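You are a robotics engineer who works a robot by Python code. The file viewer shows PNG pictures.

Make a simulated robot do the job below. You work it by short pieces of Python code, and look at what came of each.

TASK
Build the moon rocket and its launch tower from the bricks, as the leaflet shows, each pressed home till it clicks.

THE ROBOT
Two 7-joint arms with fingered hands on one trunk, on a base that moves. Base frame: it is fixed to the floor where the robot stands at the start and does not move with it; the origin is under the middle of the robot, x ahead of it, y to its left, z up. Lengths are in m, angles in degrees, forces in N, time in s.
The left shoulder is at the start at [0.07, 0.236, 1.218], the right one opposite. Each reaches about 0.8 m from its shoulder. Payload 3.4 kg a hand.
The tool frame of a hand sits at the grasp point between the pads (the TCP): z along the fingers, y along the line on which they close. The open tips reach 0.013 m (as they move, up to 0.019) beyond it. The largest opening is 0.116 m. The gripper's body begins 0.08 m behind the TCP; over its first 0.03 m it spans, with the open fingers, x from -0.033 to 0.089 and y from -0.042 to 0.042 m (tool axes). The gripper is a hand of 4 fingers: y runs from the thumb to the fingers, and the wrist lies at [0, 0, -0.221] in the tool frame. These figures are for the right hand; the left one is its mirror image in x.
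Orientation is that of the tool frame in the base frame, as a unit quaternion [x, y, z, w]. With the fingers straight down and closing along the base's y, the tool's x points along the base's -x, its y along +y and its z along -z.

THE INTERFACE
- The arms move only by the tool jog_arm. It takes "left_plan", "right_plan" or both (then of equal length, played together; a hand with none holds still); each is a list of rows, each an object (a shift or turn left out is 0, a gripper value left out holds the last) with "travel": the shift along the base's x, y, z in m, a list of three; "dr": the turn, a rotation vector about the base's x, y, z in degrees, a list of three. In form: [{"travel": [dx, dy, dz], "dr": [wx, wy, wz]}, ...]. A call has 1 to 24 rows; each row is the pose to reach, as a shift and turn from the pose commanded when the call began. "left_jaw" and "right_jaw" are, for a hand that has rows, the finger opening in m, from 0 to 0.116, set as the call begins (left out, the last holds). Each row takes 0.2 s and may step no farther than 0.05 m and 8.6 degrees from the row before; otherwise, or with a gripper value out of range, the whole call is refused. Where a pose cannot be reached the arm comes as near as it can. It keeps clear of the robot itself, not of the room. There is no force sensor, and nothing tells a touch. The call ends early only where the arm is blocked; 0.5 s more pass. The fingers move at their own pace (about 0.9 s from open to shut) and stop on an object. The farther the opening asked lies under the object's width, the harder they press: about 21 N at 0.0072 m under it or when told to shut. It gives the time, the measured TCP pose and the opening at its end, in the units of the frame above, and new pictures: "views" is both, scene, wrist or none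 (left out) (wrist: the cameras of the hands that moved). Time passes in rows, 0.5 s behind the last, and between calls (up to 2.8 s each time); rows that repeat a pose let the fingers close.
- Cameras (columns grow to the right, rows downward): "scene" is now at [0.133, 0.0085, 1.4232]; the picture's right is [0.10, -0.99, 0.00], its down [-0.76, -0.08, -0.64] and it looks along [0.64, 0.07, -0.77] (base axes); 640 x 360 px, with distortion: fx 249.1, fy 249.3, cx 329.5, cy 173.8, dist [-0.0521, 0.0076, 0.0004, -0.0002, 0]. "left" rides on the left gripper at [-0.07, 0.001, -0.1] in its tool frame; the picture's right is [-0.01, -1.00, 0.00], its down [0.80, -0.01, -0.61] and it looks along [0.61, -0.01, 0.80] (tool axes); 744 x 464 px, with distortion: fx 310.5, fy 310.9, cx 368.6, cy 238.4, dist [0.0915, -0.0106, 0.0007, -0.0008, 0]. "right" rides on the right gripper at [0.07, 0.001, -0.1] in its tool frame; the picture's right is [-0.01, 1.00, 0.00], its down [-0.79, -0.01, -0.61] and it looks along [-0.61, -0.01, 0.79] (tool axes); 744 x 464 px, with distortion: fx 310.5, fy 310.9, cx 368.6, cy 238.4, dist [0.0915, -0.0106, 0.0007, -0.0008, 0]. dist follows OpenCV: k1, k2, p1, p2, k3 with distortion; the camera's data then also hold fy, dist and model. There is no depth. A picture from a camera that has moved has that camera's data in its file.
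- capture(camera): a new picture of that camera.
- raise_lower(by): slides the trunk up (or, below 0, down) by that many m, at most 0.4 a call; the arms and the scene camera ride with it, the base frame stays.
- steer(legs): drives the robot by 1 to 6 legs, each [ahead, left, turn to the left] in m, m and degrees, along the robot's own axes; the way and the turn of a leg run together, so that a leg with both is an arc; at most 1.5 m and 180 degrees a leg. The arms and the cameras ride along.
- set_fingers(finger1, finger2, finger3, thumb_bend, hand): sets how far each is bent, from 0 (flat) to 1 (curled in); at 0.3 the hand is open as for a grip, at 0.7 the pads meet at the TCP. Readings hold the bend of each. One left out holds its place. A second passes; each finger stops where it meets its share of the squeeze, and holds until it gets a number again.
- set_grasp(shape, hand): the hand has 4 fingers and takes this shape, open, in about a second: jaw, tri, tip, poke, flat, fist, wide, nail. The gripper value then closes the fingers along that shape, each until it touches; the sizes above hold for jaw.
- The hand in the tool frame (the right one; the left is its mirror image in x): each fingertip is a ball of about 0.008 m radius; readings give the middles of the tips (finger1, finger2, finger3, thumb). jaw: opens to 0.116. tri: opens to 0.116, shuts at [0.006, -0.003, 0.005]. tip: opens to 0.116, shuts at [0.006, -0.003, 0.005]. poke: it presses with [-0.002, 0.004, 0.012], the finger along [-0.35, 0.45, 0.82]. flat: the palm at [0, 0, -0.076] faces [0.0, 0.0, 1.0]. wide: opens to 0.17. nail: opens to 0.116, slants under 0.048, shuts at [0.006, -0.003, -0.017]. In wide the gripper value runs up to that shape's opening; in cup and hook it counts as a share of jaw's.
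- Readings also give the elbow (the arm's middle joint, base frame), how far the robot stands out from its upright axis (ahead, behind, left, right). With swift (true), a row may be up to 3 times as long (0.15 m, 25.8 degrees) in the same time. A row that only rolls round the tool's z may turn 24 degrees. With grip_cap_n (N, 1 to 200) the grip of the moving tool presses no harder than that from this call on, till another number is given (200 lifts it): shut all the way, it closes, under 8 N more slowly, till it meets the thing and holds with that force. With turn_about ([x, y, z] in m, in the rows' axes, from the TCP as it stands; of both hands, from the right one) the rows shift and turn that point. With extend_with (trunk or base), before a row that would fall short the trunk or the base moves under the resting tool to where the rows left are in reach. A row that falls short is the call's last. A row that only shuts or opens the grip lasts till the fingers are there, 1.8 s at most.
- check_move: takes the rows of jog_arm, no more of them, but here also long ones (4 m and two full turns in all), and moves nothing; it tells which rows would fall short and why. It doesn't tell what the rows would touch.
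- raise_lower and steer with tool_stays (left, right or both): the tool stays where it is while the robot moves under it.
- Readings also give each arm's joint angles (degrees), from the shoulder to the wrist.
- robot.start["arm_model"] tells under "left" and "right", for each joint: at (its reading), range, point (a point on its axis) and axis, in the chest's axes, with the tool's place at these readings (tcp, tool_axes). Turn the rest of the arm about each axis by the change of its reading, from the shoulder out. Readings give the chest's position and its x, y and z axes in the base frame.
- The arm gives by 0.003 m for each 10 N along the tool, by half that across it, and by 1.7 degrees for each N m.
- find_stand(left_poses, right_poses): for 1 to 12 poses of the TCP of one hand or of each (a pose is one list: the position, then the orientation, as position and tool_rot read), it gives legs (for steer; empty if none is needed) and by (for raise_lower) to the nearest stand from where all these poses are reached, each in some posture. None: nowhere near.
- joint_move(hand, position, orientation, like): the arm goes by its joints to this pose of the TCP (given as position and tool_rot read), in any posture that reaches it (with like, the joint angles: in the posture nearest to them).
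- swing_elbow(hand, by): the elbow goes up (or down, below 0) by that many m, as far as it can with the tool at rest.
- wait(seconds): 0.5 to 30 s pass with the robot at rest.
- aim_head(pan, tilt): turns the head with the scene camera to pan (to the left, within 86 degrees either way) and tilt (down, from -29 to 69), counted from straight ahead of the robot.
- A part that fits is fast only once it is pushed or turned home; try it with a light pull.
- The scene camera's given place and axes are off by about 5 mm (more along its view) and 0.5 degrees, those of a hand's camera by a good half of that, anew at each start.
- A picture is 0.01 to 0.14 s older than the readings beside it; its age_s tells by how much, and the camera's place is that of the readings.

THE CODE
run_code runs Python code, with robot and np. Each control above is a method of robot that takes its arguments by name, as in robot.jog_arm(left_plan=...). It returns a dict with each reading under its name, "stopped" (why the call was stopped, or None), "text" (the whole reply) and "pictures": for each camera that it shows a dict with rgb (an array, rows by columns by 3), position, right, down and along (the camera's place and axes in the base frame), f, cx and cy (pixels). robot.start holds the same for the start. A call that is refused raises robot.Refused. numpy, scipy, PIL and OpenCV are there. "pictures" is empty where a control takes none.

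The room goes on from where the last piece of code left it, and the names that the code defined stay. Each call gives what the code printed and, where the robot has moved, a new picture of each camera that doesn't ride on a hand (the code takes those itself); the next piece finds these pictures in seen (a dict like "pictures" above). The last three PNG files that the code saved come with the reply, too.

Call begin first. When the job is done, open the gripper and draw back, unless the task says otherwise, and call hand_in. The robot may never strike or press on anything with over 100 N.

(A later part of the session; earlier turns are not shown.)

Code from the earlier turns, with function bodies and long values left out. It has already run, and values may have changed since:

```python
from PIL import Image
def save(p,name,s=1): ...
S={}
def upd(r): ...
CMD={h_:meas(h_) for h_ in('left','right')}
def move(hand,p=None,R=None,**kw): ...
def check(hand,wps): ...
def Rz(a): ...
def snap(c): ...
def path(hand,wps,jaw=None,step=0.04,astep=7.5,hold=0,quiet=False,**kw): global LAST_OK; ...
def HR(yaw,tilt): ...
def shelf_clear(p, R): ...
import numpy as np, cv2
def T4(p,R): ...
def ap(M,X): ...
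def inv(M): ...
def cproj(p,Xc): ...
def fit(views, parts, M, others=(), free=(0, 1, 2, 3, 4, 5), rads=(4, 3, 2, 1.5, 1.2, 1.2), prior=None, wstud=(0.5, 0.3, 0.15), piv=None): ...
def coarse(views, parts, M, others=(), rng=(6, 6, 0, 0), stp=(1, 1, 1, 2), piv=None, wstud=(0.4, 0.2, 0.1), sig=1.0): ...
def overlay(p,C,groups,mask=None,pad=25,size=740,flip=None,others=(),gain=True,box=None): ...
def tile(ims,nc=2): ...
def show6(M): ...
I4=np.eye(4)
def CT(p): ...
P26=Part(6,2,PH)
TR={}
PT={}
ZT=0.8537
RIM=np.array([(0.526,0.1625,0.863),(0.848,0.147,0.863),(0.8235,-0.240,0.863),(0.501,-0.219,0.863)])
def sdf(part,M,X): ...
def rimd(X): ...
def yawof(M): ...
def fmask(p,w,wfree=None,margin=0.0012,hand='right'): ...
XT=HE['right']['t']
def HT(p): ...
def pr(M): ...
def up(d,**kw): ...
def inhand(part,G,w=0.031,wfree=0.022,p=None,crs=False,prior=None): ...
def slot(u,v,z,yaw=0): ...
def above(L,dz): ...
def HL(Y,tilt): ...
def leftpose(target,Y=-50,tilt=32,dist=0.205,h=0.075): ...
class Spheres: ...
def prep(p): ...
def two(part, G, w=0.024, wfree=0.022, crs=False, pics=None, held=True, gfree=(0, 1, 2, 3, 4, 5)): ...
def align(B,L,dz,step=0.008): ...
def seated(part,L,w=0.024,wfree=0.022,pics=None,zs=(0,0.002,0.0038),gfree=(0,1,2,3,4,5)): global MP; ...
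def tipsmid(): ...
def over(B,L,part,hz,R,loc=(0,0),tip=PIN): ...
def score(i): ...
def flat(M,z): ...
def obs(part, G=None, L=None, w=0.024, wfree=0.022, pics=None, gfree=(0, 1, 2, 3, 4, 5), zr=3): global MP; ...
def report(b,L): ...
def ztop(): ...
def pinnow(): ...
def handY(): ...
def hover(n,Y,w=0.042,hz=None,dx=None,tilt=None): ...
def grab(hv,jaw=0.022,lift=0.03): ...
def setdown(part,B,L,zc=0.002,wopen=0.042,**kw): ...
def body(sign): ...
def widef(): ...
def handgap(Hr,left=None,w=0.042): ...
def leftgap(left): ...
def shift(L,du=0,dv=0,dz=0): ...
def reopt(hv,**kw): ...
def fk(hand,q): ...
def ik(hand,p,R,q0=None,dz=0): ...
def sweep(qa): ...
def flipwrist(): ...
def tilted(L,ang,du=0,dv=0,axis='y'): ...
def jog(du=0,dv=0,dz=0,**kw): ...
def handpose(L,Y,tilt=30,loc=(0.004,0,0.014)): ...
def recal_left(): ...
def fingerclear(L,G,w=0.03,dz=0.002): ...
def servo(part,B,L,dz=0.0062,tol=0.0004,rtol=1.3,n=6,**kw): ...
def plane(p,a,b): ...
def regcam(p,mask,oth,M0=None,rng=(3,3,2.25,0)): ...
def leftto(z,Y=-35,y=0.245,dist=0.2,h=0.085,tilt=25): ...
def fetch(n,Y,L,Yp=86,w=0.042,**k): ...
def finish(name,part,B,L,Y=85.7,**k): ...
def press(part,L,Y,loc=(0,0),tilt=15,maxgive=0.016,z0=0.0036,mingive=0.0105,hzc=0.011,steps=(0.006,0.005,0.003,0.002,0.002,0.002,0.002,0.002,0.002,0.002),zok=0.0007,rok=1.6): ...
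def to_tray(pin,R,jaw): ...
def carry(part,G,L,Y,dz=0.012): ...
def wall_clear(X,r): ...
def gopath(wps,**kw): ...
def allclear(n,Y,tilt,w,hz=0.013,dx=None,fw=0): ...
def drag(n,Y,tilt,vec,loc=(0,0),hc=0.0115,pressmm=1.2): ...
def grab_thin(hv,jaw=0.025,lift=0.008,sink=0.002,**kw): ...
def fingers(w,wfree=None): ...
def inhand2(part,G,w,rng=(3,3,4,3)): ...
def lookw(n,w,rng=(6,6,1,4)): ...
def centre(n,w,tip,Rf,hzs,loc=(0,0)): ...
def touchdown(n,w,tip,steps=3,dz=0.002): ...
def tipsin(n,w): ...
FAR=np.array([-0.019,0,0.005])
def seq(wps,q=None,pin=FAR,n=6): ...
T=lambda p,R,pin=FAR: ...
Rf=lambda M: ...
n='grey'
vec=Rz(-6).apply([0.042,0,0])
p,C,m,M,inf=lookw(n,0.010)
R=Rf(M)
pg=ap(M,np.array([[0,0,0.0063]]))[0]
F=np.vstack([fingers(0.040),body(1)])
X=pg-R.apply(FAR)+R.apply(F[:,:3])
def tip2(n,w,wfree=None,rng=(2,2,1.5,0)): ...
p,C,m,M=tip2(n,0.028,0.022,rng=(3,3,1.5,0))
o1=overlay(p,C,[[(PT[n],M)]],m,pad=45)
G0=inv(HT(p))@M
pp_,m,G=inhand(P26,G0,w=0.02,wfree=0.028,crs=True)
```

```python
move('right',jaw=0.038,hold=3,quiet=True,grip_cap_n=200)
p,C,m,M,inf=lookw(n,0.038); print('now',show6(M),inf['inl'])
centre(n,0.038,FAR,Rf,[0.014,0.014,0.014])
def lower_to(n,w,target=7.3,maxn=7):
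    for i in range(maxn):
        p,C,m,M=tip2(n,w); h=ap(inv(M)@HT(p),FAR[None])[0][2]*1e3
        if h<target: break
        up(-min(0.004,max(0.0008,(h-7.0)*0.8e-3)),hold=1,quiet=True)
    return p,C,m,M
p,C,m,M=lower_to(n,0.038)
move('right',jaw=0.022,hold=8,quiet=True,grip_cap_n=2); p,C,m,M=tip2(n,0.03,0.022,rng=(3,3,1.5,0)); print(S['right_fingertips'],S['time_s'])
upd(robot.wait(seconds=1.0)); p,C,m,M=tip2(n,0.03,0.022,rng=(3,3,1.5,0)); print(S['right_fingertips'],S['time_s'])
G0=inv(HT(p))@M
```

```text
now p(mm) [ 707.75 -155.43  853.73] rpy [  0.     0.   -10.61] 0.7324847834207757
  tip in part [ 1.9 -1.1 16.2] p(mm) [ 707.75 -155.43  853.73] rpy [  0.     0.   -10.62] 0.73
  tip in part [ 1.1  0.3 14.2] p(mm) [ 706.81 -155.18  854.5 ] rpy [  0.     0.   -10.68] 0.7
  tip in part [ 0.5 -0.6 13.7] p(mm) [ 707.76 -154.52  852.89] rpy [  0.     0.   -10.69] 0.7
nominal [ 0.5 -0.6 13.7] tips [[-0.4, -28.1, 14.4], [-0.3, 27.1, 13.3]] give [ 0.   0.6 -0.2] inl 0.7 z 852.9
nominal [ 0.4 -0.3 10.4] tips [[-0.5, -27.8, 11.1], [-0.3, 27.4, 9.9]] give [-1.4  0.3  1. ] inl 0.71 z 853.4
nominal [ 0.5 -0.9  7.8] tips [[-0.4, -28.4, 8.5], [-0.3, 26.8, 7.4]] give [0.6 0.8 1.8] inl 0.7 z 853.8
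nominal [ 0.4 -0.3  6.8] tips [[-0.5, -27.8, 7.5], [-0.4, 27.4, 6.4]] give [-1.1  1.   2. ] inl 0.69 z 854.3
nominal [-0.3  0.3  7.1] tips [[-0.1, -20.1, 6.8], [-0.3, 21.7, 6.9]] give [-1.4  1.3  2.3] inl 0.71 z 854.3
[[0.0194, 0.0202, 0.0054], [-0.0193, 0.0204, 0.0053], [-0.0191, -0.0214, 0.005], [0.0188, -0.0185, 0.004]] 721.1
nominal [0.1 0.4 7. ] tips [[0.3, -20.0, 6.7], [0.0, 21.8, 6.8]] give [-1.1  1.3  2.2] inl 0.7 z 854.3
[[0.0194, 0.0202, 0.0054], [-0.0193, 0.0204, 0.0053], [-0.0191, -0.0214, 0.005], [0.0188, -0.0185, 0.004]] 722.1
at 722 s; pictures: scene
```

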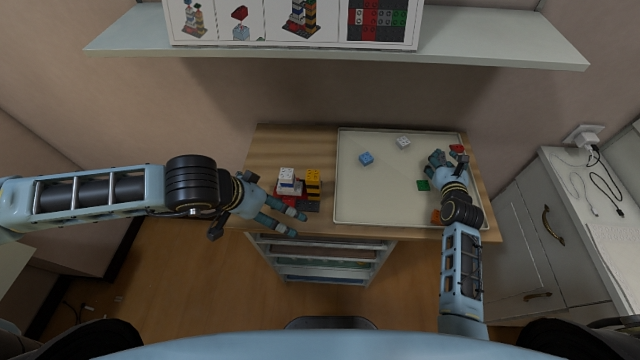

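```python
def zoom(p,box=(290,215,450,305),s=5,g=2.0):
    im=np.clip(p['rgb'][box[1]:box[3],box[0]:box[2]].astype(float)*g,0,255).astype(np.uint8)
    return np.array(Image.fromarray(im).resize((im.shape[1]*s,im.shape[0]*s),Image.BICUBIC))
z0=zoom(p); t0=S['time_s']
up(0.008,step=0.02,quiet=True); f1=S['right_fingertips'][1:3]; t1=S['time_s']; ps=[snap('right')]; print(t1-t0,f1,ps[0].get('age_s'))
for i in range(2):
    upd(robot.wait(seconds=0.5)); ps.append(snap('right')); print(S['time_s']-t0,S['right_fingertips'][1:3])
save(tile([z0]+[zoom(q) for q in ps]),'a.png')
for q in ps:
    m=fmask(q,0.022,0.02); v=[(q,CT(q),m)]; M=coarse(v,[(P26,I4)],TR[n],rng=(3,3,7,2),stp=(0.75,0.75,0.75,2)); M,inf=fit(v,[(P26,I4)],M,free=(0,1,2,5)); print(show6(M),round(inf['inl'],2),np.round(ap(inv(M)@HT(q),FAR[None])[0]*1e3,1))
```

```text
0.8999999999999773 [[-0.0187, 0.0121, 0.0019], [-0.0187, -0.013, 0.0028]] 0.024
1.3999999999999773 [[-0.0193, 0.0121, 0.0024], [-0.0187, -0.013, 0.0028]]
1.8999999999999773 [[-0.0187, 0.0166, 0.005], [-0.0183, -0.016, 0.003]]
p(mm) [ 706.4  -155.09  853.29] rpy [  0.     0.   -10.95] 0.66 [ 1.5  0.1 14.2]
p(mm) [ 706.22 -155.11  853.37] rpy [  0.     0.   -10.94] 0.67 [ 1.4 -0.  14.3]
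p(mm) [ 706.4  -154.9   853.51] rpy [  0.     0.   -10.99] 0.71 [ 1.1 -0.4 14.3]
at 724 s; pictures: scene, a.png
```

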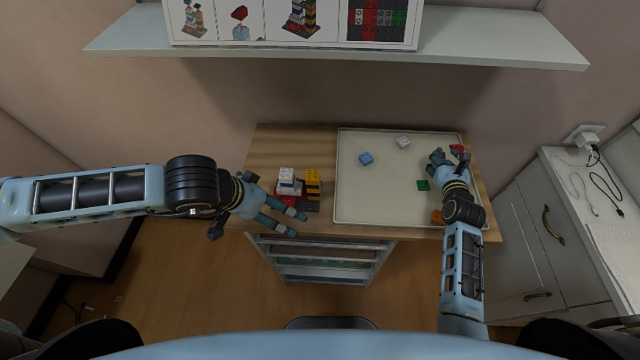

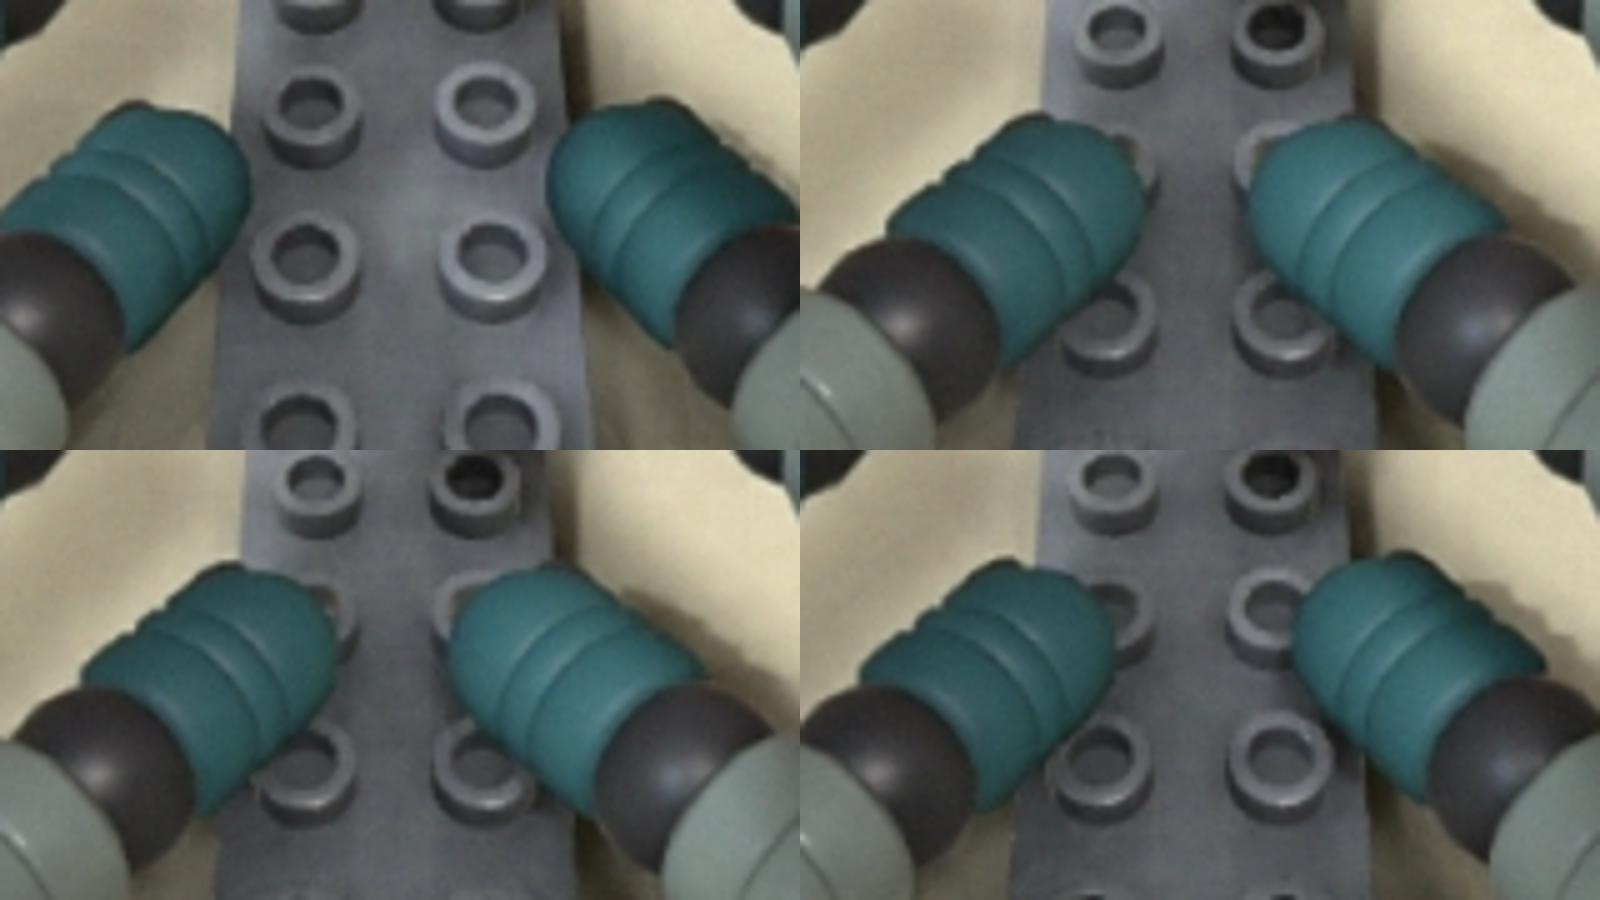

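```python
print(RIM); TR[n]=flat(M,ZT) if 'flat' in globals() else M
up(0.02,step=0.01,jaw=0.010,hold=2,grip_cap_n=200,quiet=True)
def room(pt,Y,tilt,w=0.04,skip=('grey',)):
    R=HR(Y+180,-tilt); F=np.vstack([fingers(w),body(1)]); X=np.array(pt)-R.apply(FAR)+R.apply(F[:,:3])
    print(np.round(pt,3),Y,tilt,{k:round(float((sdf(PT[k],TR[k],X)-F[:,3]).min()*1e3),1) for k in TR if k not in skip},'rim',round((rimd(X)-F[:,3]).min()*1e3,1),'wall',round(wall_clear(X,F[:,3])*1e3),ik('right',*T(pt,R))[:2])
for y in(-0.14,-0.15,-0.16):
    for Y in(-4,0,5): room((0.75,y,ZT+0.006),Y,78.5)
p=snap('right'); C=CT(p); im=np.array(p['rgb']).copy()
for i in range(4):
    a,b=RIM[i],RIM[(i+1)%4]; X=a+(b-a)*np.linspace(0,1,80)[:,None]; Xc=ap(inv(C),X); uv=cproj(p,Xc[Xc[:,2]>0.05])
    for u in uv:
        if abs(u).max()<900: cv2.circle(im,tuple(int(round(x)) for x in u),1,(255,0,0),-1)
save(np.clip(im[:300,150:650].astype(float)*1.7,0,255),'a.png',3)
```

```text
[[ 0.526   0.1625  0.8595]
 [ 0.848   0.147   0.8595]
 [ 0.8235 -0.242   0.8595]
 [ 0.501  -0.221   0.8595]]
[ 0.75 -0.14  0.86] -4 78.5 {'wh_far': 37.5, 'lblue': 118.4, 'green': 4.3, 'orange': -12.7, 'slD': 22.9} rim 5.8 wall 82 (array([-3,  8,  3, 90,  0, -9, 99]), 0.0)
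[ 0.75 -0.14  0.86] 0 78.5 {'wh_far': 38.6, 'lblue': 121.0, 'green': 6.7, 'orange': -7.9, 'slD': 20.1} rim 6.0 wall 80 (array([-3, 14,  0, 89, 16, -8, 87]), 0.0)
[ 0.75 -0.14  0.86] 5 78.5 {'wh_far': 40.1, 'lblue': 124.7, 'green': 11.6, 'orange': 2.7, 'slD': 16.3} rim 6.8 wall 78 (array([-3, 22, -4, 88, 39, -5, 72]), 0.0)
[ 0.75 -0.15  0.86] -4 78.5 {'wh_far': 45.8, 'lblue': 128.4, 'green': 8.9, 'orange': -10.0, 'slD': 14.4} rim 6.0 wall 81 (array([-3, 10,  3, 89,  4, -8, 96]), 0.0)
[ 0.75 -0.15  0.86] 0 78.5 {'wh_far': 47.0, 'lblue': 131.0, 'green': 12.8, 'orange': -2.8, 'slD': 12.5} rim 6.2 wall 80 (array([-3, 15,  0, 89, 21, -7, 84]), 0.0)
[ 0.75 -0.15  0.86] 5 78.5 {'wh_far': 48.3, 'lblue': 134.7, 'green': 19.1, 'orange': 9.2, 'slD': 9.2} rim 7.0 wall 77 (array([-3, 24, -5, 87, 45, -5, 69]), 0.0)
[ 0.75 -0.16  0.86] -4 78.5 {'wh_far': 53.9, 'lblue': 138.4, 'green': 15.5, 'orange': -5.7, 'slD': 5.4} rim 6.3 wall 81 (array([-3, 11,  4, 89,  9, -8, 93]), 0.0)
[ 0.75 -0.16  0.86] 0 78.5 {'wh_far': 55.6, 'lblue': 141.0, 'green': 20.4, 'orange': 3.4, 'slD': 3.9} rim 6.5 wall 79 (array([-3, 17,  1, 88, 26, -7, 81]), 0.0)
[ 0.75 -0.16  0.86] 5 78.5 {'wh_far': 57.0, 'lblue': 144.7, 'green': 27.5, 'orange': 16.2, 'slD': 1.7} rim 6.9 wall 77 (array([-3, 26, -5, 87, 51, -4, 65]), 0.0)
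at 725 s; pictures: scene, a.png
```

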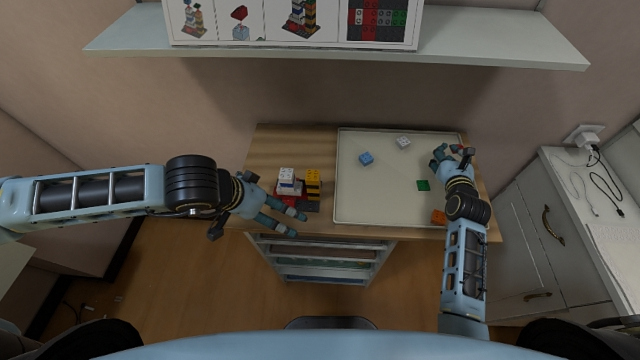

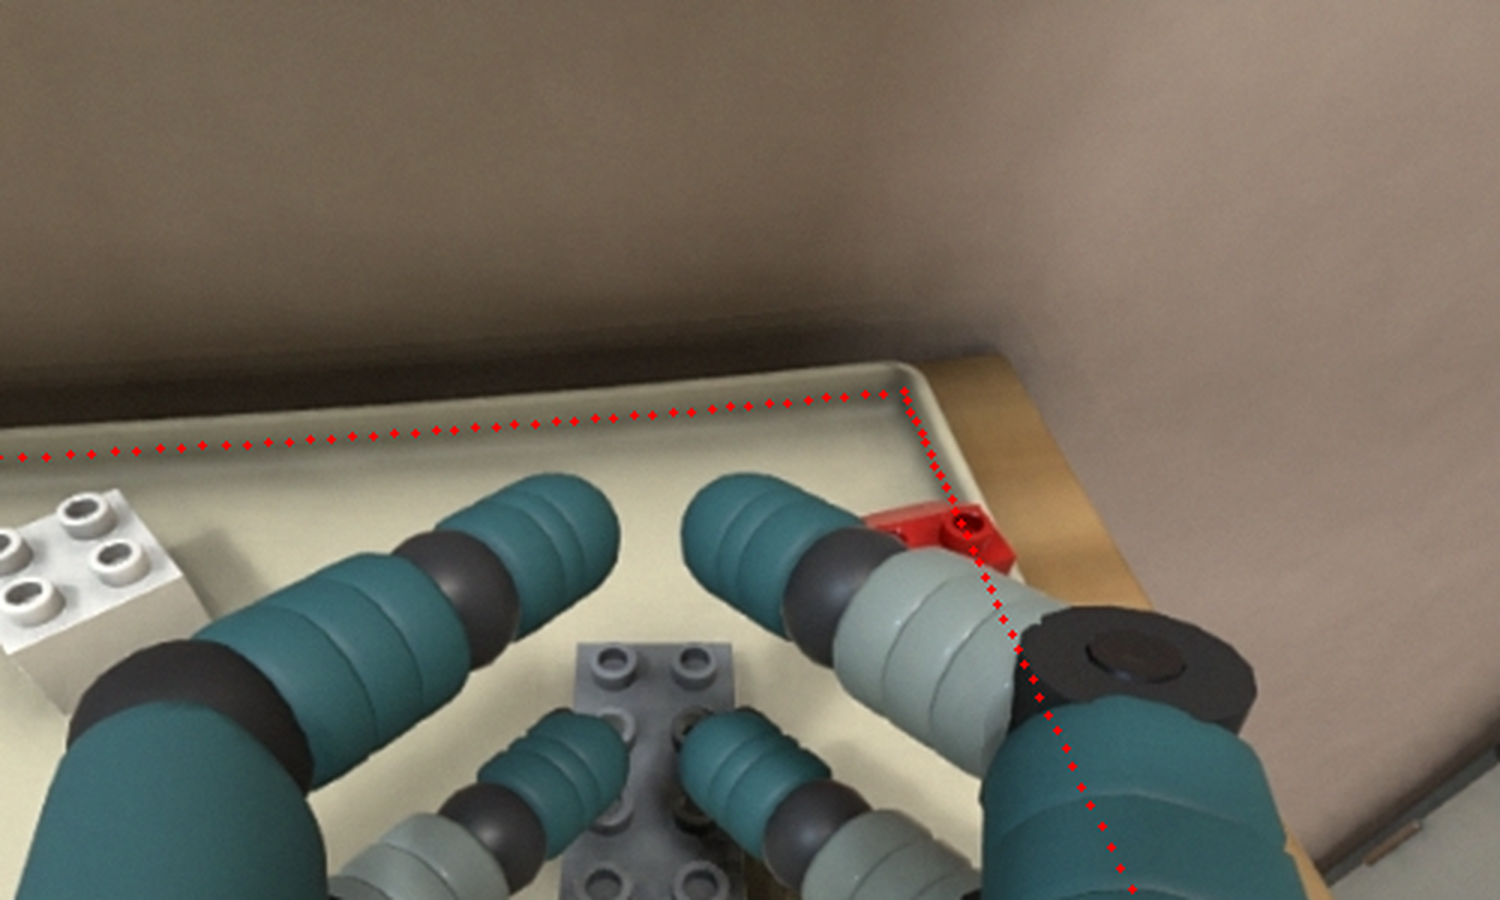

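```python
V=[p]
path('right',[T((0.74,-0.14,0.92),HR(176,-58)),T((0.785,-0.14,0.91),HR(176,-42))],hold=1,quiet=True); print(S['right_joint angles'],shelf_clear(*CMD['right'])); V.append(snap('right'))
path('right',[T((0.77,-0.14,0.915),HR(176,-70)),T((0.775,-0.14,0.895),HR(176,-74))],hold=1,quiet=True); print(S['right_joint angles']); V.append(snap('right'))
for q in V: print(np.round(CT(q)[:3,3],4))
def prof(q,y=-0.10):
    C=CT(q); ang=np.arange(15,100,0.1); c=C[:3,3]; out=[]
    nx=Rz(-3.6).apply([1,0,0]); ty=Rz(-3.6).apply([0,1,0]); g=np.asarray(q['rgb']).astype(np.float32).mean(2)
    for s in np.arange(0.04,0.065,0.002):
        D=np.outer(np.cos(np.radians(ang)),nx)-np.outer(np.sin(np.radians(ang)),[0,0,1])
        X=c+D*((c[2]-0.862)/np.sin(np.radians(ang)))[:,None]+ty*s
        uv=cproj(q,ap(inv(C),X)).astype(np.float32); out.append(cv2.remap(g,uv[None,:,0],uv[None,:,1],cv2.INTER_LINEAR)[0])
    return ang,np.mean(out,0),c
save(tile([np.clip(q['rgb']*1.5,0,255).astype(np.uint8) for q in V]),'a.png')
```

```text
[25.2, -1.9, 13.1, 88.6, -0.6, -71.0, 80.3] 0.054623248407046146
[3.2, -1.9, 11.9, 94.9, 16.8, -24.8, 70.6]
[ 0.6305 -0.1427  1.0068]
[ 0.7793 -0.14    1.0519]
[ 0.696  -0.1349  1.0134]
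at 729 s; pictures: scene, a.png
```

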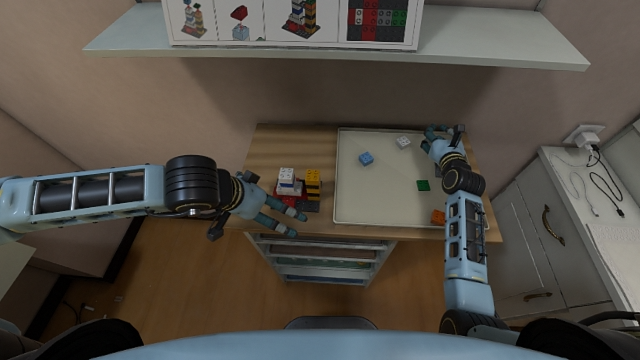

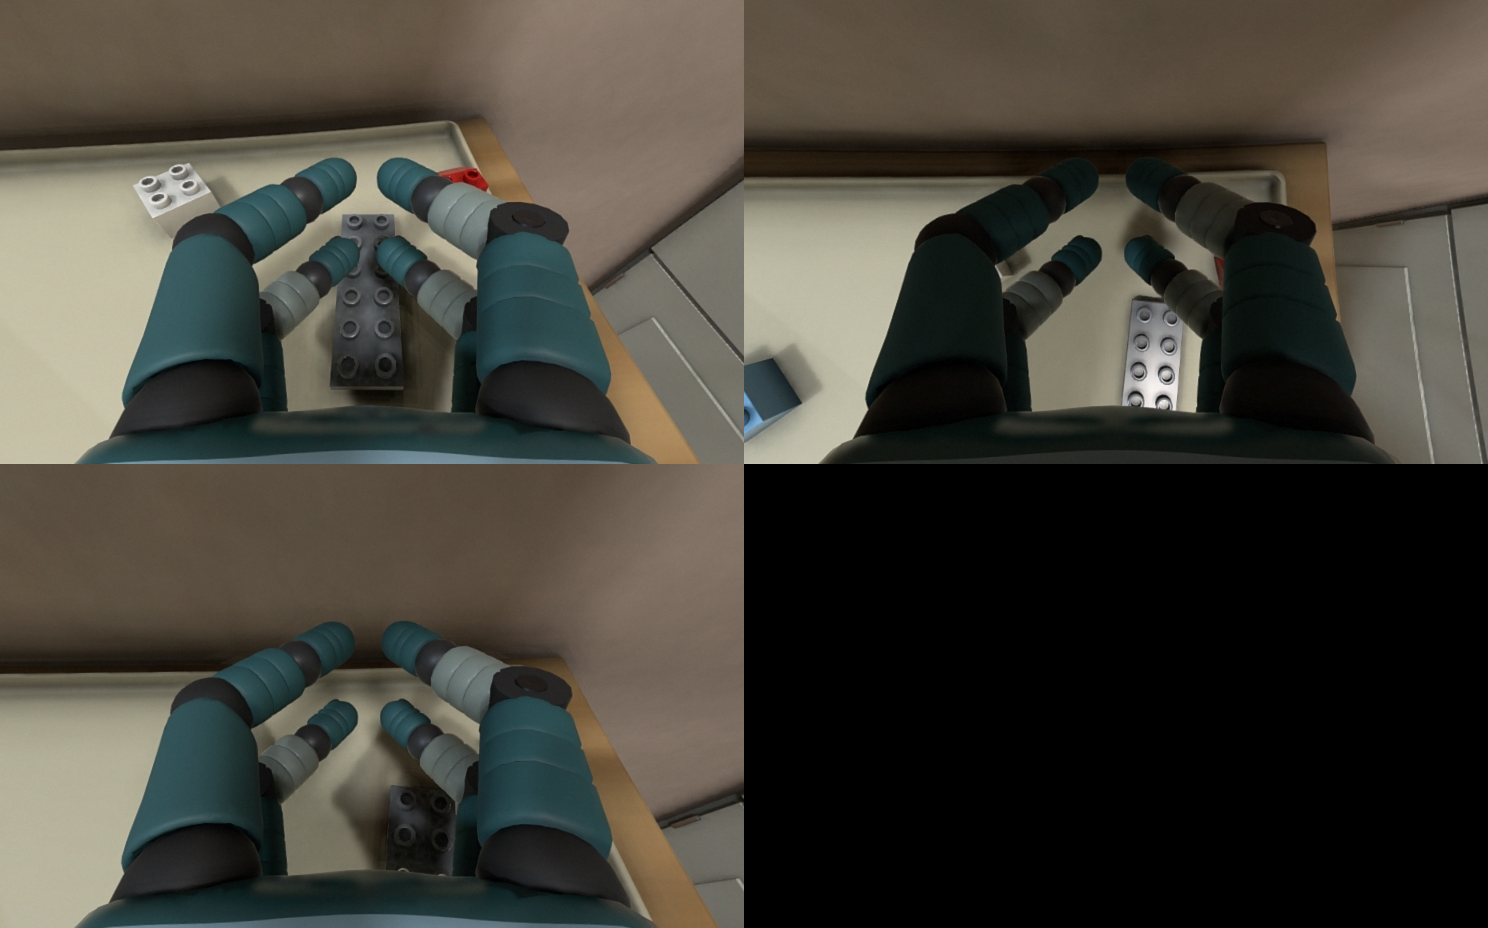

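```python
nx=Rz(-3.6).apply([1,0,0]); ty=Rz(-3.6).apply([0,1,0])
def prof(q,s0,s1):
    C=CT(q); ang=np.arange(20,100,0.05); c=C[:3,3]; out=[]; g=np.asarray(q['rgb']).astype(np.float32).mean(2)
    for s in np.arange(s0,s1,0.002):
        D=np.outer(np.cos(np.radians(ang)),nx)-np.outer(np.sin(np.radians(ang)),[0,0,1])
        X=c+D*((c[2]-0.864)/np.sin(np.radians(ang)))[:,None]+ty*(s-c@ty)
        uv=cproj(q,ap(inv(C),X)).astype(np.float32); out.append(cv2.remap(g,uv[None,:,0],uv[None,:,1],cv2.INTER_LINEAR)[0])
    return ang,np.mean(out,0),c
# draw each view's brightness along its sight lines in the cross-section plane (n, z)
W,Hh=500,330; N,Z=np.meshgrid(np.linspace(0.805,0.865,W),np.linspace(0.8816,0.842,Hh)); ims=[]
for q in V:
    ang,g,c=prof(q,0.06,0.085); a=np.degrees(np.arctan2(c[2]-Z,N-c@nx)); I=np.interp(a,ang,g); ims.append(I/I.max()*255)
    d=np.gradient(g); sel=(ang>a.min())&(ang<a.max()); k=np.argmax(d*sel); print('edge at',round(ang[k],2),'cam',round(c@nx,4),round(c[2],4))
im=np.stack(ims,-1).astype(np.uint8); im=np.ascontiguousarray(im)
for z in(ZT,0.86,0.865,0.87): r=int((0.8816-z)/(0.8816-0.842)*Hh); im[r,::4]=255
for x in(0.82,0.83,0.84,0.85): cc=int((x-0.805)/0.06*W); im[::4,cc]=255
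save(tile([np.repeat(i[...,None],3,2).astype(np.uint8) for i in ims]+[im]),'a.png',1.4)
print(RIM@nx)
```

```text
edge at 35.1 cam 0.6382 1.0068
edge at 74.1 cam 0.7866 1.0519
edge at 47.4 cam 0.7031 1.0134
[0.5148 0.8371 0.8371 0.5139]
at 729 s; pictures: a.png
```

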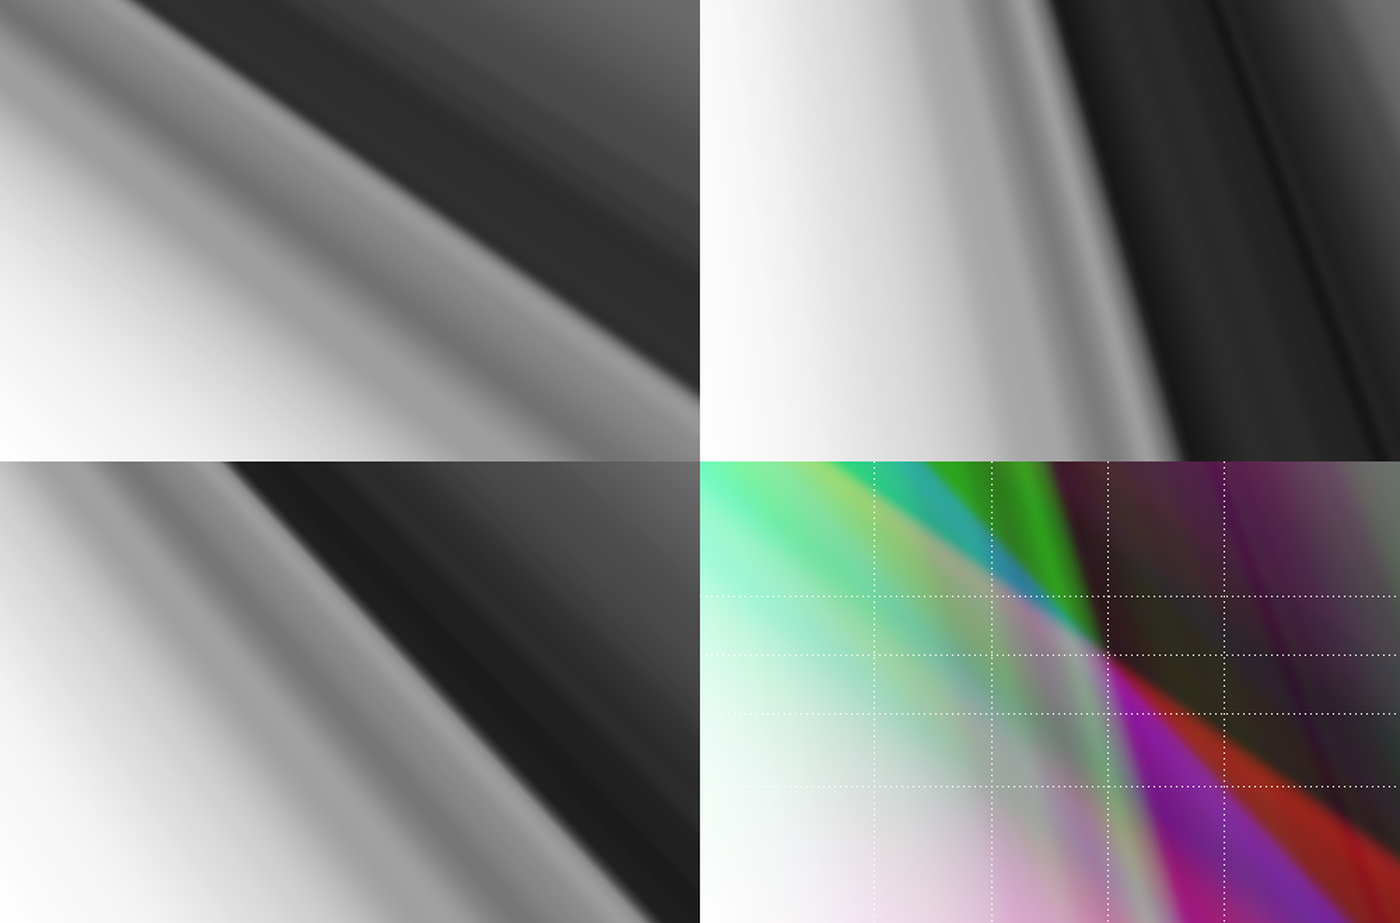

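```python
RIM[:,2]=0.8628
TF=-55
way=[(0.706,-0.155,-11),(0.706,-0.135,20),(0.702,-0.115,60),(0.695,-0.09,90),(0.685,-0.05,105),(0.645,0.03,105),(0.625,0.07,87),(0.626,0.085,87)]
def plate_gap(x,y,Y,part=P26,skip='grey'):
    M=T4((x,y,ZT),Rz(Y)); hx=part.nx*0.008; hy=part.ny*0.008
    E=np.array([[a,b,0.003] for a in np.linspace(-hx,hx,25) for b in(-hy,hy)]+[[a,b,0.003] for a in(-hx,hx) for b in np.linspace(-hy,hy,9)]); X=ap(M,E)
    o={k:round(float(sdf(PT[k],TR[k],X).min()*1e3)) for k in TR if k!=skip}; k=min(o,key=o.get); return k,o[k]
q=S['right_joint angles']
for a,b in zip(way[:-1],way[1:]):
    for t in(0,0.5):
        x,y,Y=np.array(a)*(1-t)+np.array(b)*t; print(plate_gap(x,y,Y),end=' '); room((x,y,ZT+0.015),round(Y),-TF,0.01)
for x in(0.61,0.625,0.64): room((x,0.10,ZT+0.006),87,78.5)
r=check('right',[T((0.72,-0.15,0.90),HR(169,TF))]+[T((x,y,ZT+0.015),HR(Y+180,TF)) for x,y,Y in way]+[T((0.626,0.10,ZT+0.006),HR(267,-78.5))])
```

```text
('slD', 23) [ 0.706 -0.155  0.869] -11 55 {'wh_far': 80.4, 'lblue': 142.5, 'green': 32.4, 'orange': 71.0, 'slD': 39.1} rim 33.7 wall 109 (array([ -3,  12,   2, 107,  -1, -50, 106]), 0.0)
('green', 32) [ 0.706 -0.145  0.869] 4 55 {'wh_far': 72.0, 'lblue': 143.1, 'green': 26.1, 'orange': 72.7, 'slD': 48.8} rim 35.1 wall 110 (array([ -4,  20,   3, 106,  22, -46,  89]), 0.0)
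('green', 35) [ 0.706 -0.135  0.869] 20 55 {'wh_far': 65.6, 'lblue': 141.7, 'green': 20.4, 'orange': 77.2, 'slD': 49.2} rim 39.1 wall 109 (array([ -2,  32,  -1, 101,  49, -43,  70]), 0.0)
('green', 38) [ 0.704 -0.125  0.869] 40 55 {'wh_far': 64.1, 'lblue': 140.0, 'green': 18.9, 'orange': 88.3, 'slD': 38.1} rim 46.7 wall 110 (array([  5,  37,  -3,  90,  77, -52,  39]), 0.0)
('wh_far', 36) [ 0.702 -0.115  0.869] 60 55 {'wh_far': 57.7, 'lblue': 129.4, 'green': 21.0, 'orange': 88.9, 'slD': 36.6} rim 52.7 wall 100 (array([ 18,  40, -12,  74,  94, -66,  16]), 0.0)
('green', 33) [ 0.698 -0.103  0.869] 75 55 {'wh_far': 55.8, 'lblue': 119.5, 'green': 19.3, 'orange': 89.1, 'slD': 46.2} rim 59.1 wall 97 (array([ 33,  42, -27,  59, 104, -75,   1]), 0.0)
('green', 31) [ 0.695 -0.09   0.869] 90 55 {'wh_far': 51.5, 'lblue': 108.1, 'green': 18.2, 'orange': 92.2, 'slD': 51.2} rim 68.0 wall 68 (array([ 50,  37, -48,  40, 114, -86, -15]), 0.0)
('green', 26) [ 0.69  -0.07   0.869] 98 55 {'wh_far': 36.0, 'lblue': 88.1, 'green': 14.2, 'orange': 89.1, 'slD': 61.7} rim 77.6 wall 58 (array([ 57,  32, -57,  31, 117, -91, -22]), 0.0)
('green', 26) [ 0.685 -0.05   0.869] 105 55 {'wh_far': 26.4, 'lblue': 70.4, 'green': 13.4, 'orange': 88.0, 'slD': 72.4} rim 87.4 wall 52 (array([ 62,  24, -64,  19, 118, -96, -29]), 0.0)
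('green', 17) [ 0.665 -0.01   0.869] 105 55 {'wh_far': 40.1, 'lblue': 50.3, 'green': 22.3, 'orange': 78.3, 'slD': 86.0} rim 98.2 wall 74 (array([ 53,  34, -59,  47, 117, -87, -15]), 0.0)
('lblue', 47) [0.645 0.03  0.869] 105 55 {'wh_far': 69.9, 'lblue': 30.7, 'green': 45.4, 'orange': 87.9, 'slD': 105.3} rim 85.1 wall 97 (array([ 46,  35, -54,  61, 113, -82,  -8]), 0.0)
('lblue', 49) [0.635 0.05  0.869] 96 55 {'wh_far': 90.0, 'lblue': 30.9, 'green': 56.7, 'orange': 86.7, 'slD': 127.6} rim 68.1 wall 125 (array([ 35,  37, -43,  75, 104, -74,   5]), 0.0)
('lblue', 57) [0.625 0.07  0.869] 87 55 {'wh_far': 112.0, 'lblue': 36.8, 'green': 69.2, 'orange': 85.2, 'slD': 157.0} rim 52.5 wall 154 (array([ 25,  37, -36,  87,  96, -66,  17]), 0.0)
('lblue', 57) [0.626 0.078 0.869] 87 55 {'wh_far': 114.1, 'lblue': 33.0, 'green': 73.0, 'orange': 90.2, 'slD': 160.3} rim 52.5 wall 154 (array([ 25,  37, -37,  87,  95, -65,  17]), 0.0)
[0.61 0.1  0.86] 87 78.5 {'wh_far': 88.0, 'lblue': 29.2, 'green': 5.1, 'orange': 12.2, 'slD': 119.4} rim 22.2 wall 171 (array([ 14,  22, -19,  74, 106, -75,  -6]), 0.0)
[0.625 0.1   0.86 ] 87 78.5 {'wh_far': 74.3, 'lblue': 15.5, 'green': 1.6, 'orange': 23.1, 'slD': 107.1} rim 37.1 wall 156 (array([ 17,  21, -20,  69, 106, -75,  -7]), 0.0)
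[0.64 0.1  0.86] 87 78.5 {'wh_far': 61.0, 'lblue': 2.4, 'green': 1.1, 'orange': 34.7, 'slD': 95.3} rim 45.8 wall 141 (array([ 21,  20, -21,  64, 107, -76,  -8]), 0.0)
every row is in reach
right fingertips at the last pose, as now bent (base frame): [[0.638, 0.108, 0.898], [0.638, 0.1, 0.861], [0.612, 0.102, 0.861], [0.612, 0.108, 0.899]]
at 729 s; pictures: scene
```

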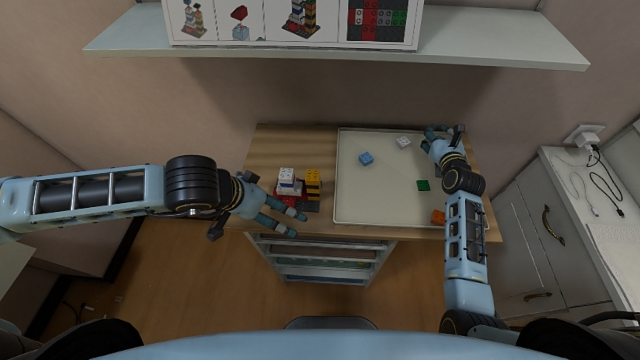

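```python
way=[(0.706,-0.155,-11),(0.706,-0.135,20),(0.702,-0.115,55),(0.697,-0.08,75),(0.688,-0.03,82),(0.65,0.005,82),(0.615,0.05,87),(0.61,0.085,87)]
print([plate_gap(*(np.array(a)*(1-t)+np.array(b)*t)) for a,b in zip(way[:-1],way[1:]) for t in(0,0.33,0.66)])
Rf=lambda M: HR(yawof(M)+180,TF)
TR[n][2,3]=ZT; pg=ap(TR[n],np.array([[0,0,0.035]]))[0]
path('right',[T((0.73,-0.15,0.905),HR(169,TF)),T(pg,Rf(TR[n]))],hold=1,quiet=True)
def ontop(n,w=0.010):
    centre(n,w,FAR,Rf,[0.021,0.021,0.021])
    for i in range(7):
        p,C,m,M=tip2(n,w); h=ap(inv(M)@HT(p),FAR[None])[0][2]*1e3
        if h<15.3: break
        up(-min(0.003,max(0.001,(h-15)*0.8e-3)),hold=1,quiet=True)
    up(-0.001,hold=1,quiet=True); p,C,m,M=tip2(n,w)
    return inv(M)@T4(*CMD['right'])
def slide(n,K,pts,w=0.010):
    # K: commanded hand pose in the part's frame
    z=TR[n][2,3]; wps=[pr(T4((x,y,z),Rz(Y))@K) for x,y,Y in pts]
    path('right',wps,step=0.008,astep=4,hold=1,quiet=True)
    x,y,Y=pts[-1]; TR[n]=T4((x,y,z),Rz(Y)); p,C,m,M,inf=lookw(n,w,(6,6,2,8))
    print(show6(M),round(inf['inl'],2),'tip',np.round(ap(inv(M)@HT(p),FAR[None])[0]*1e3,1),'give',np.round((np.array(S['right_position'])-CMD['right'][0])*1e3,1),S['right_joint angles'])
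    TR[n][2,3]=z
    return overlay(p,C,[[(PT[n],M)]],m,pad=45)
K=ontop(n)
o1=slide(n,K,way[1:2]); save(o1,'a.png')
```

```text
[('slD', 23), ('green', 32), ('green', 33), ('green', 35), ('green', 36), ('green', 36), ('wh_far', 35), ('green', 31), ('green', 28), ('green', 26), ('green', 21), ('green', 19), ('green', 18), ('green', 8), ('green', 17), ('green', 27), ('lblue', 39), ('lblue', 52), ('lblue', 66), ('lblue', 68), ('lblue', 71)]
  tip in part [-1.5  1.5 35.7] p(mm) [ 706.24 -155.47  853.74] rpy [  0.     0.   -10.95] 0.71
  tip in part [-0.8 -0.4 22.3] p(mm) [ 706.97 -154.01  853.87] rpy [  0.     0.   -10.91] 0.68
  tip in part [-0.   0.4 21.2] p(mm) [ 706.58 -155.29  854.24] rpy [  0.    0.  -10.9] 0.69
nominal [-0.   0.4 21.2] tips [[0.3, -13.1, 21.8], [-0.6, 13.9, 21.3]] give [-1.8  0.8  2.5] inl 0.69 z 854.2
nominal [-0.  -0.1 18.7] tips [[0.3, -13.6, 19.3], [-0.6, 13.4, 18.8]] give [-1.   1.3  1.9] inl 0.71 z 853.5
nominal [-0.3 -0.1 15.6] tips [[0.0, -13.6, 16.1], [-0.8, 13.4, 15.7]] give [-1.2  1.8  1.9] inl 0.67 z 853.5
nominal [-0.3 -0.2 15.2] tips [[0.0, -13.7, 15.7], [-0.9, 13.3, 15.3]] give [-1.2  1.7  2.6] inl 0.67 z 853.7
nominal [-0.3 -0.2 15.1] tips [[-1.2, -13.7, 15.7], [-0.9, 13.3, 15.3]] give [-1.2  1.7  3.5] inl 0.64 z 853.5
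p(mm) [ 707.96 -136.72  854.31] rpy [0.   0.   9.03] 0.68 tip [-2.6  0.9 15.4] give [-2.  -0.5  4.5] [-0.5, 14.0, 12.8, 100.9, 43.3, -55.6, 54.3]
at 736 s; pictures: scene, a.png
```

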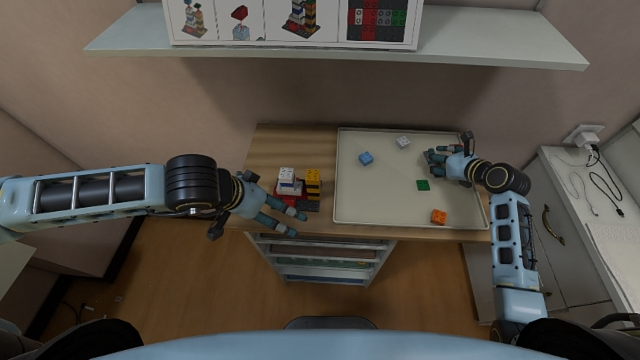

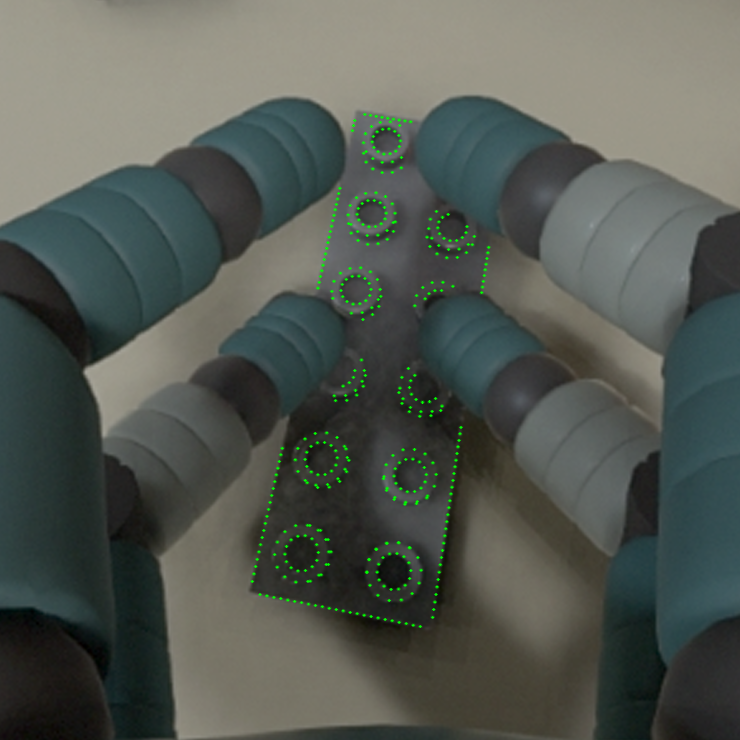

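```python
up(0.001,hold=1,quiet=True)
def slide2(n,pts,w=0.010):
    K=inv(TR[n])@T4(*CMD['right']); return slide(n,K,pts,w)
o1=slide2(n,[(0.703,-0.12,35)]); o2=slide2(n,[(0.70,-0.10,60)])
save(tile([o1,o2]),'a.png')
```

```text
p(mm) [ 702.36 -118.87  853.92] rpy [ 0.    0.   36.55] 0.67 tip [-2.3  0.3 15.9] give [-1.  -0.2  3. ] [8.0, 23.7, 9.8, 87.1, 68.6, -68.9, 28.5]
p(mm) [ 697.11 -100.17  854.62] rpy [ 0.    0.   51.94] 0.66 tip [-0.6 -1.5 16.3] give [-2.3 -0.8  4.2] [23.0, 26.8, 2.4, 67.4, 77.9, -85.0, 7.9]
at 741 s; pictures: scene, a.png
```

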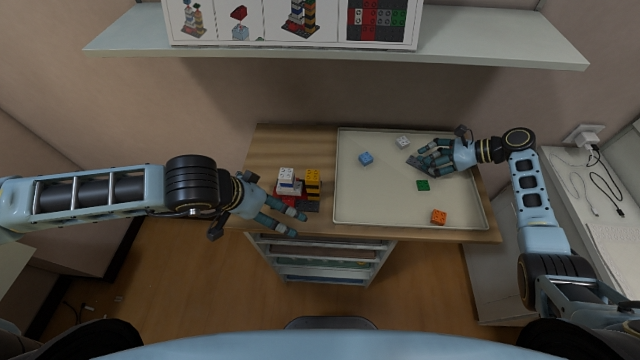

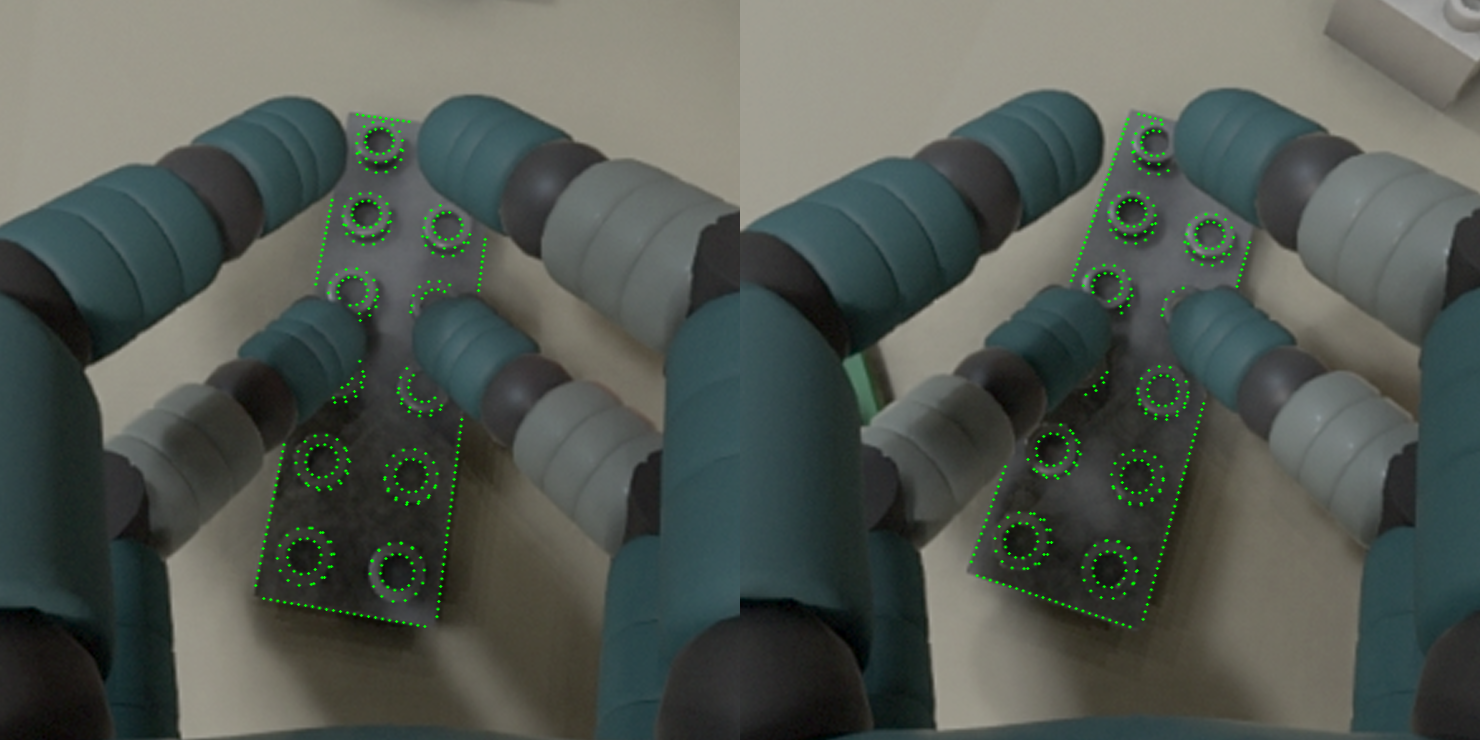

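```python
TF=-58
up(0.012,step=0.006,jaw=0.042,hold=3,quiet=True)
centre(n,0.042,FAR,Rf,[0.025,0.016,0.016,0.016])
def lower_to(n,w,target=7.3,floor=7.0,maxn=7):
    for i in range(maxn):
        p,C,m,M=tip2(n,w); h=ap(inv(M)@HT(p),FAR[None])[0][2]*1e3
        if h<target: break
        up(-min(0.004,max(0.0008,(h-floor)*0.8e-3)),hold=1,quiet=True)
    return p,C,m,M
lower_to(n,0.042,8.7,8.3); up(-0.0007,quiet=True)
move('right',jaw=0.022,hold=6,quiet=True,grip_cap_n=5); tip2(n,0.028,0.022,rng=(3,3,1.5,0))
o1=slide2(n,[(0.697,-0.08,72)],0.024); o2=slide2(n,[(0.692,-0.04,82)],0.024)
save(tile([o1,o2]),'a.png')
```

```text
tip in part [ 1.8 -0.6 26.2] p(mm) [697.03 -99.7  854.81] rpy [ 0.    0.   52.09] 0.7
  tip in part [-1.1  0.2 25.1] p(mm) [697.65 -99.96 852.98] rpy [ 0.   0.  52.1] 0.61
  tip in part [ 0.4  0.2 15.6] p(mm) [697.11 -99.9  854.3 ] rpy [ 0.    0.   52.01] 0.67
nominal [ 0.3  0.2 15.6] tips [[-0.5, -28.7, 16.5], [0.5, 29.9, 15.6]] give [-2.   0.9  2.1] inl 0.68 z 854.3
nominal [ 0.1  0.2 11.7] tips [[-0.7, -28.7, 12.6], [0.3, 29.9, 11.7]] give [-2.4  1.8  1.8] inl 0.68 z 854.2
nominal [0.  0.2 9.1] tips [[-0.8, -28.7, 10.0], [0.2, 29.9, 9.0]] give [-1.9  0.7  1.6] inl 0.65 z 853.9
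nominal [ 0.  -0.3  8.6] tips [[-0.8, -29.2, 9.6], [0.2, 29.4, 8.5]] give [-1.5  0.5  1.9] inl 0.64 z 853.9
nominal [-0.4  0.4  8.9] tips [[0.9, -20.1, 8.5], [-1.6, 21.4, 9.0]] give [-0.6 -0.   3.8] inl 0.65 z 854.0
p(mm) [695.98 -83.49 853.9 ] rpy [ 0.    0.   63.41] 0.68 tip [ 1.5 -0.   9.8] give [-0.3 -3.1  3.9] [23.4, 25.6, 0.9, 64.9, 80.9, -84.7, 4.0]
p(mm) [691.38 -40.   854.48] rpy [ 0.    0.   83.25] 0.69 tip [ 2.2  0.6 10.2] give [-1.  -1.8  4.9] [37.4, 21.9, -8.2, 47.9, 79.6, -95.4, -9.2]
at 753 s; pictures: scene, a.png
```

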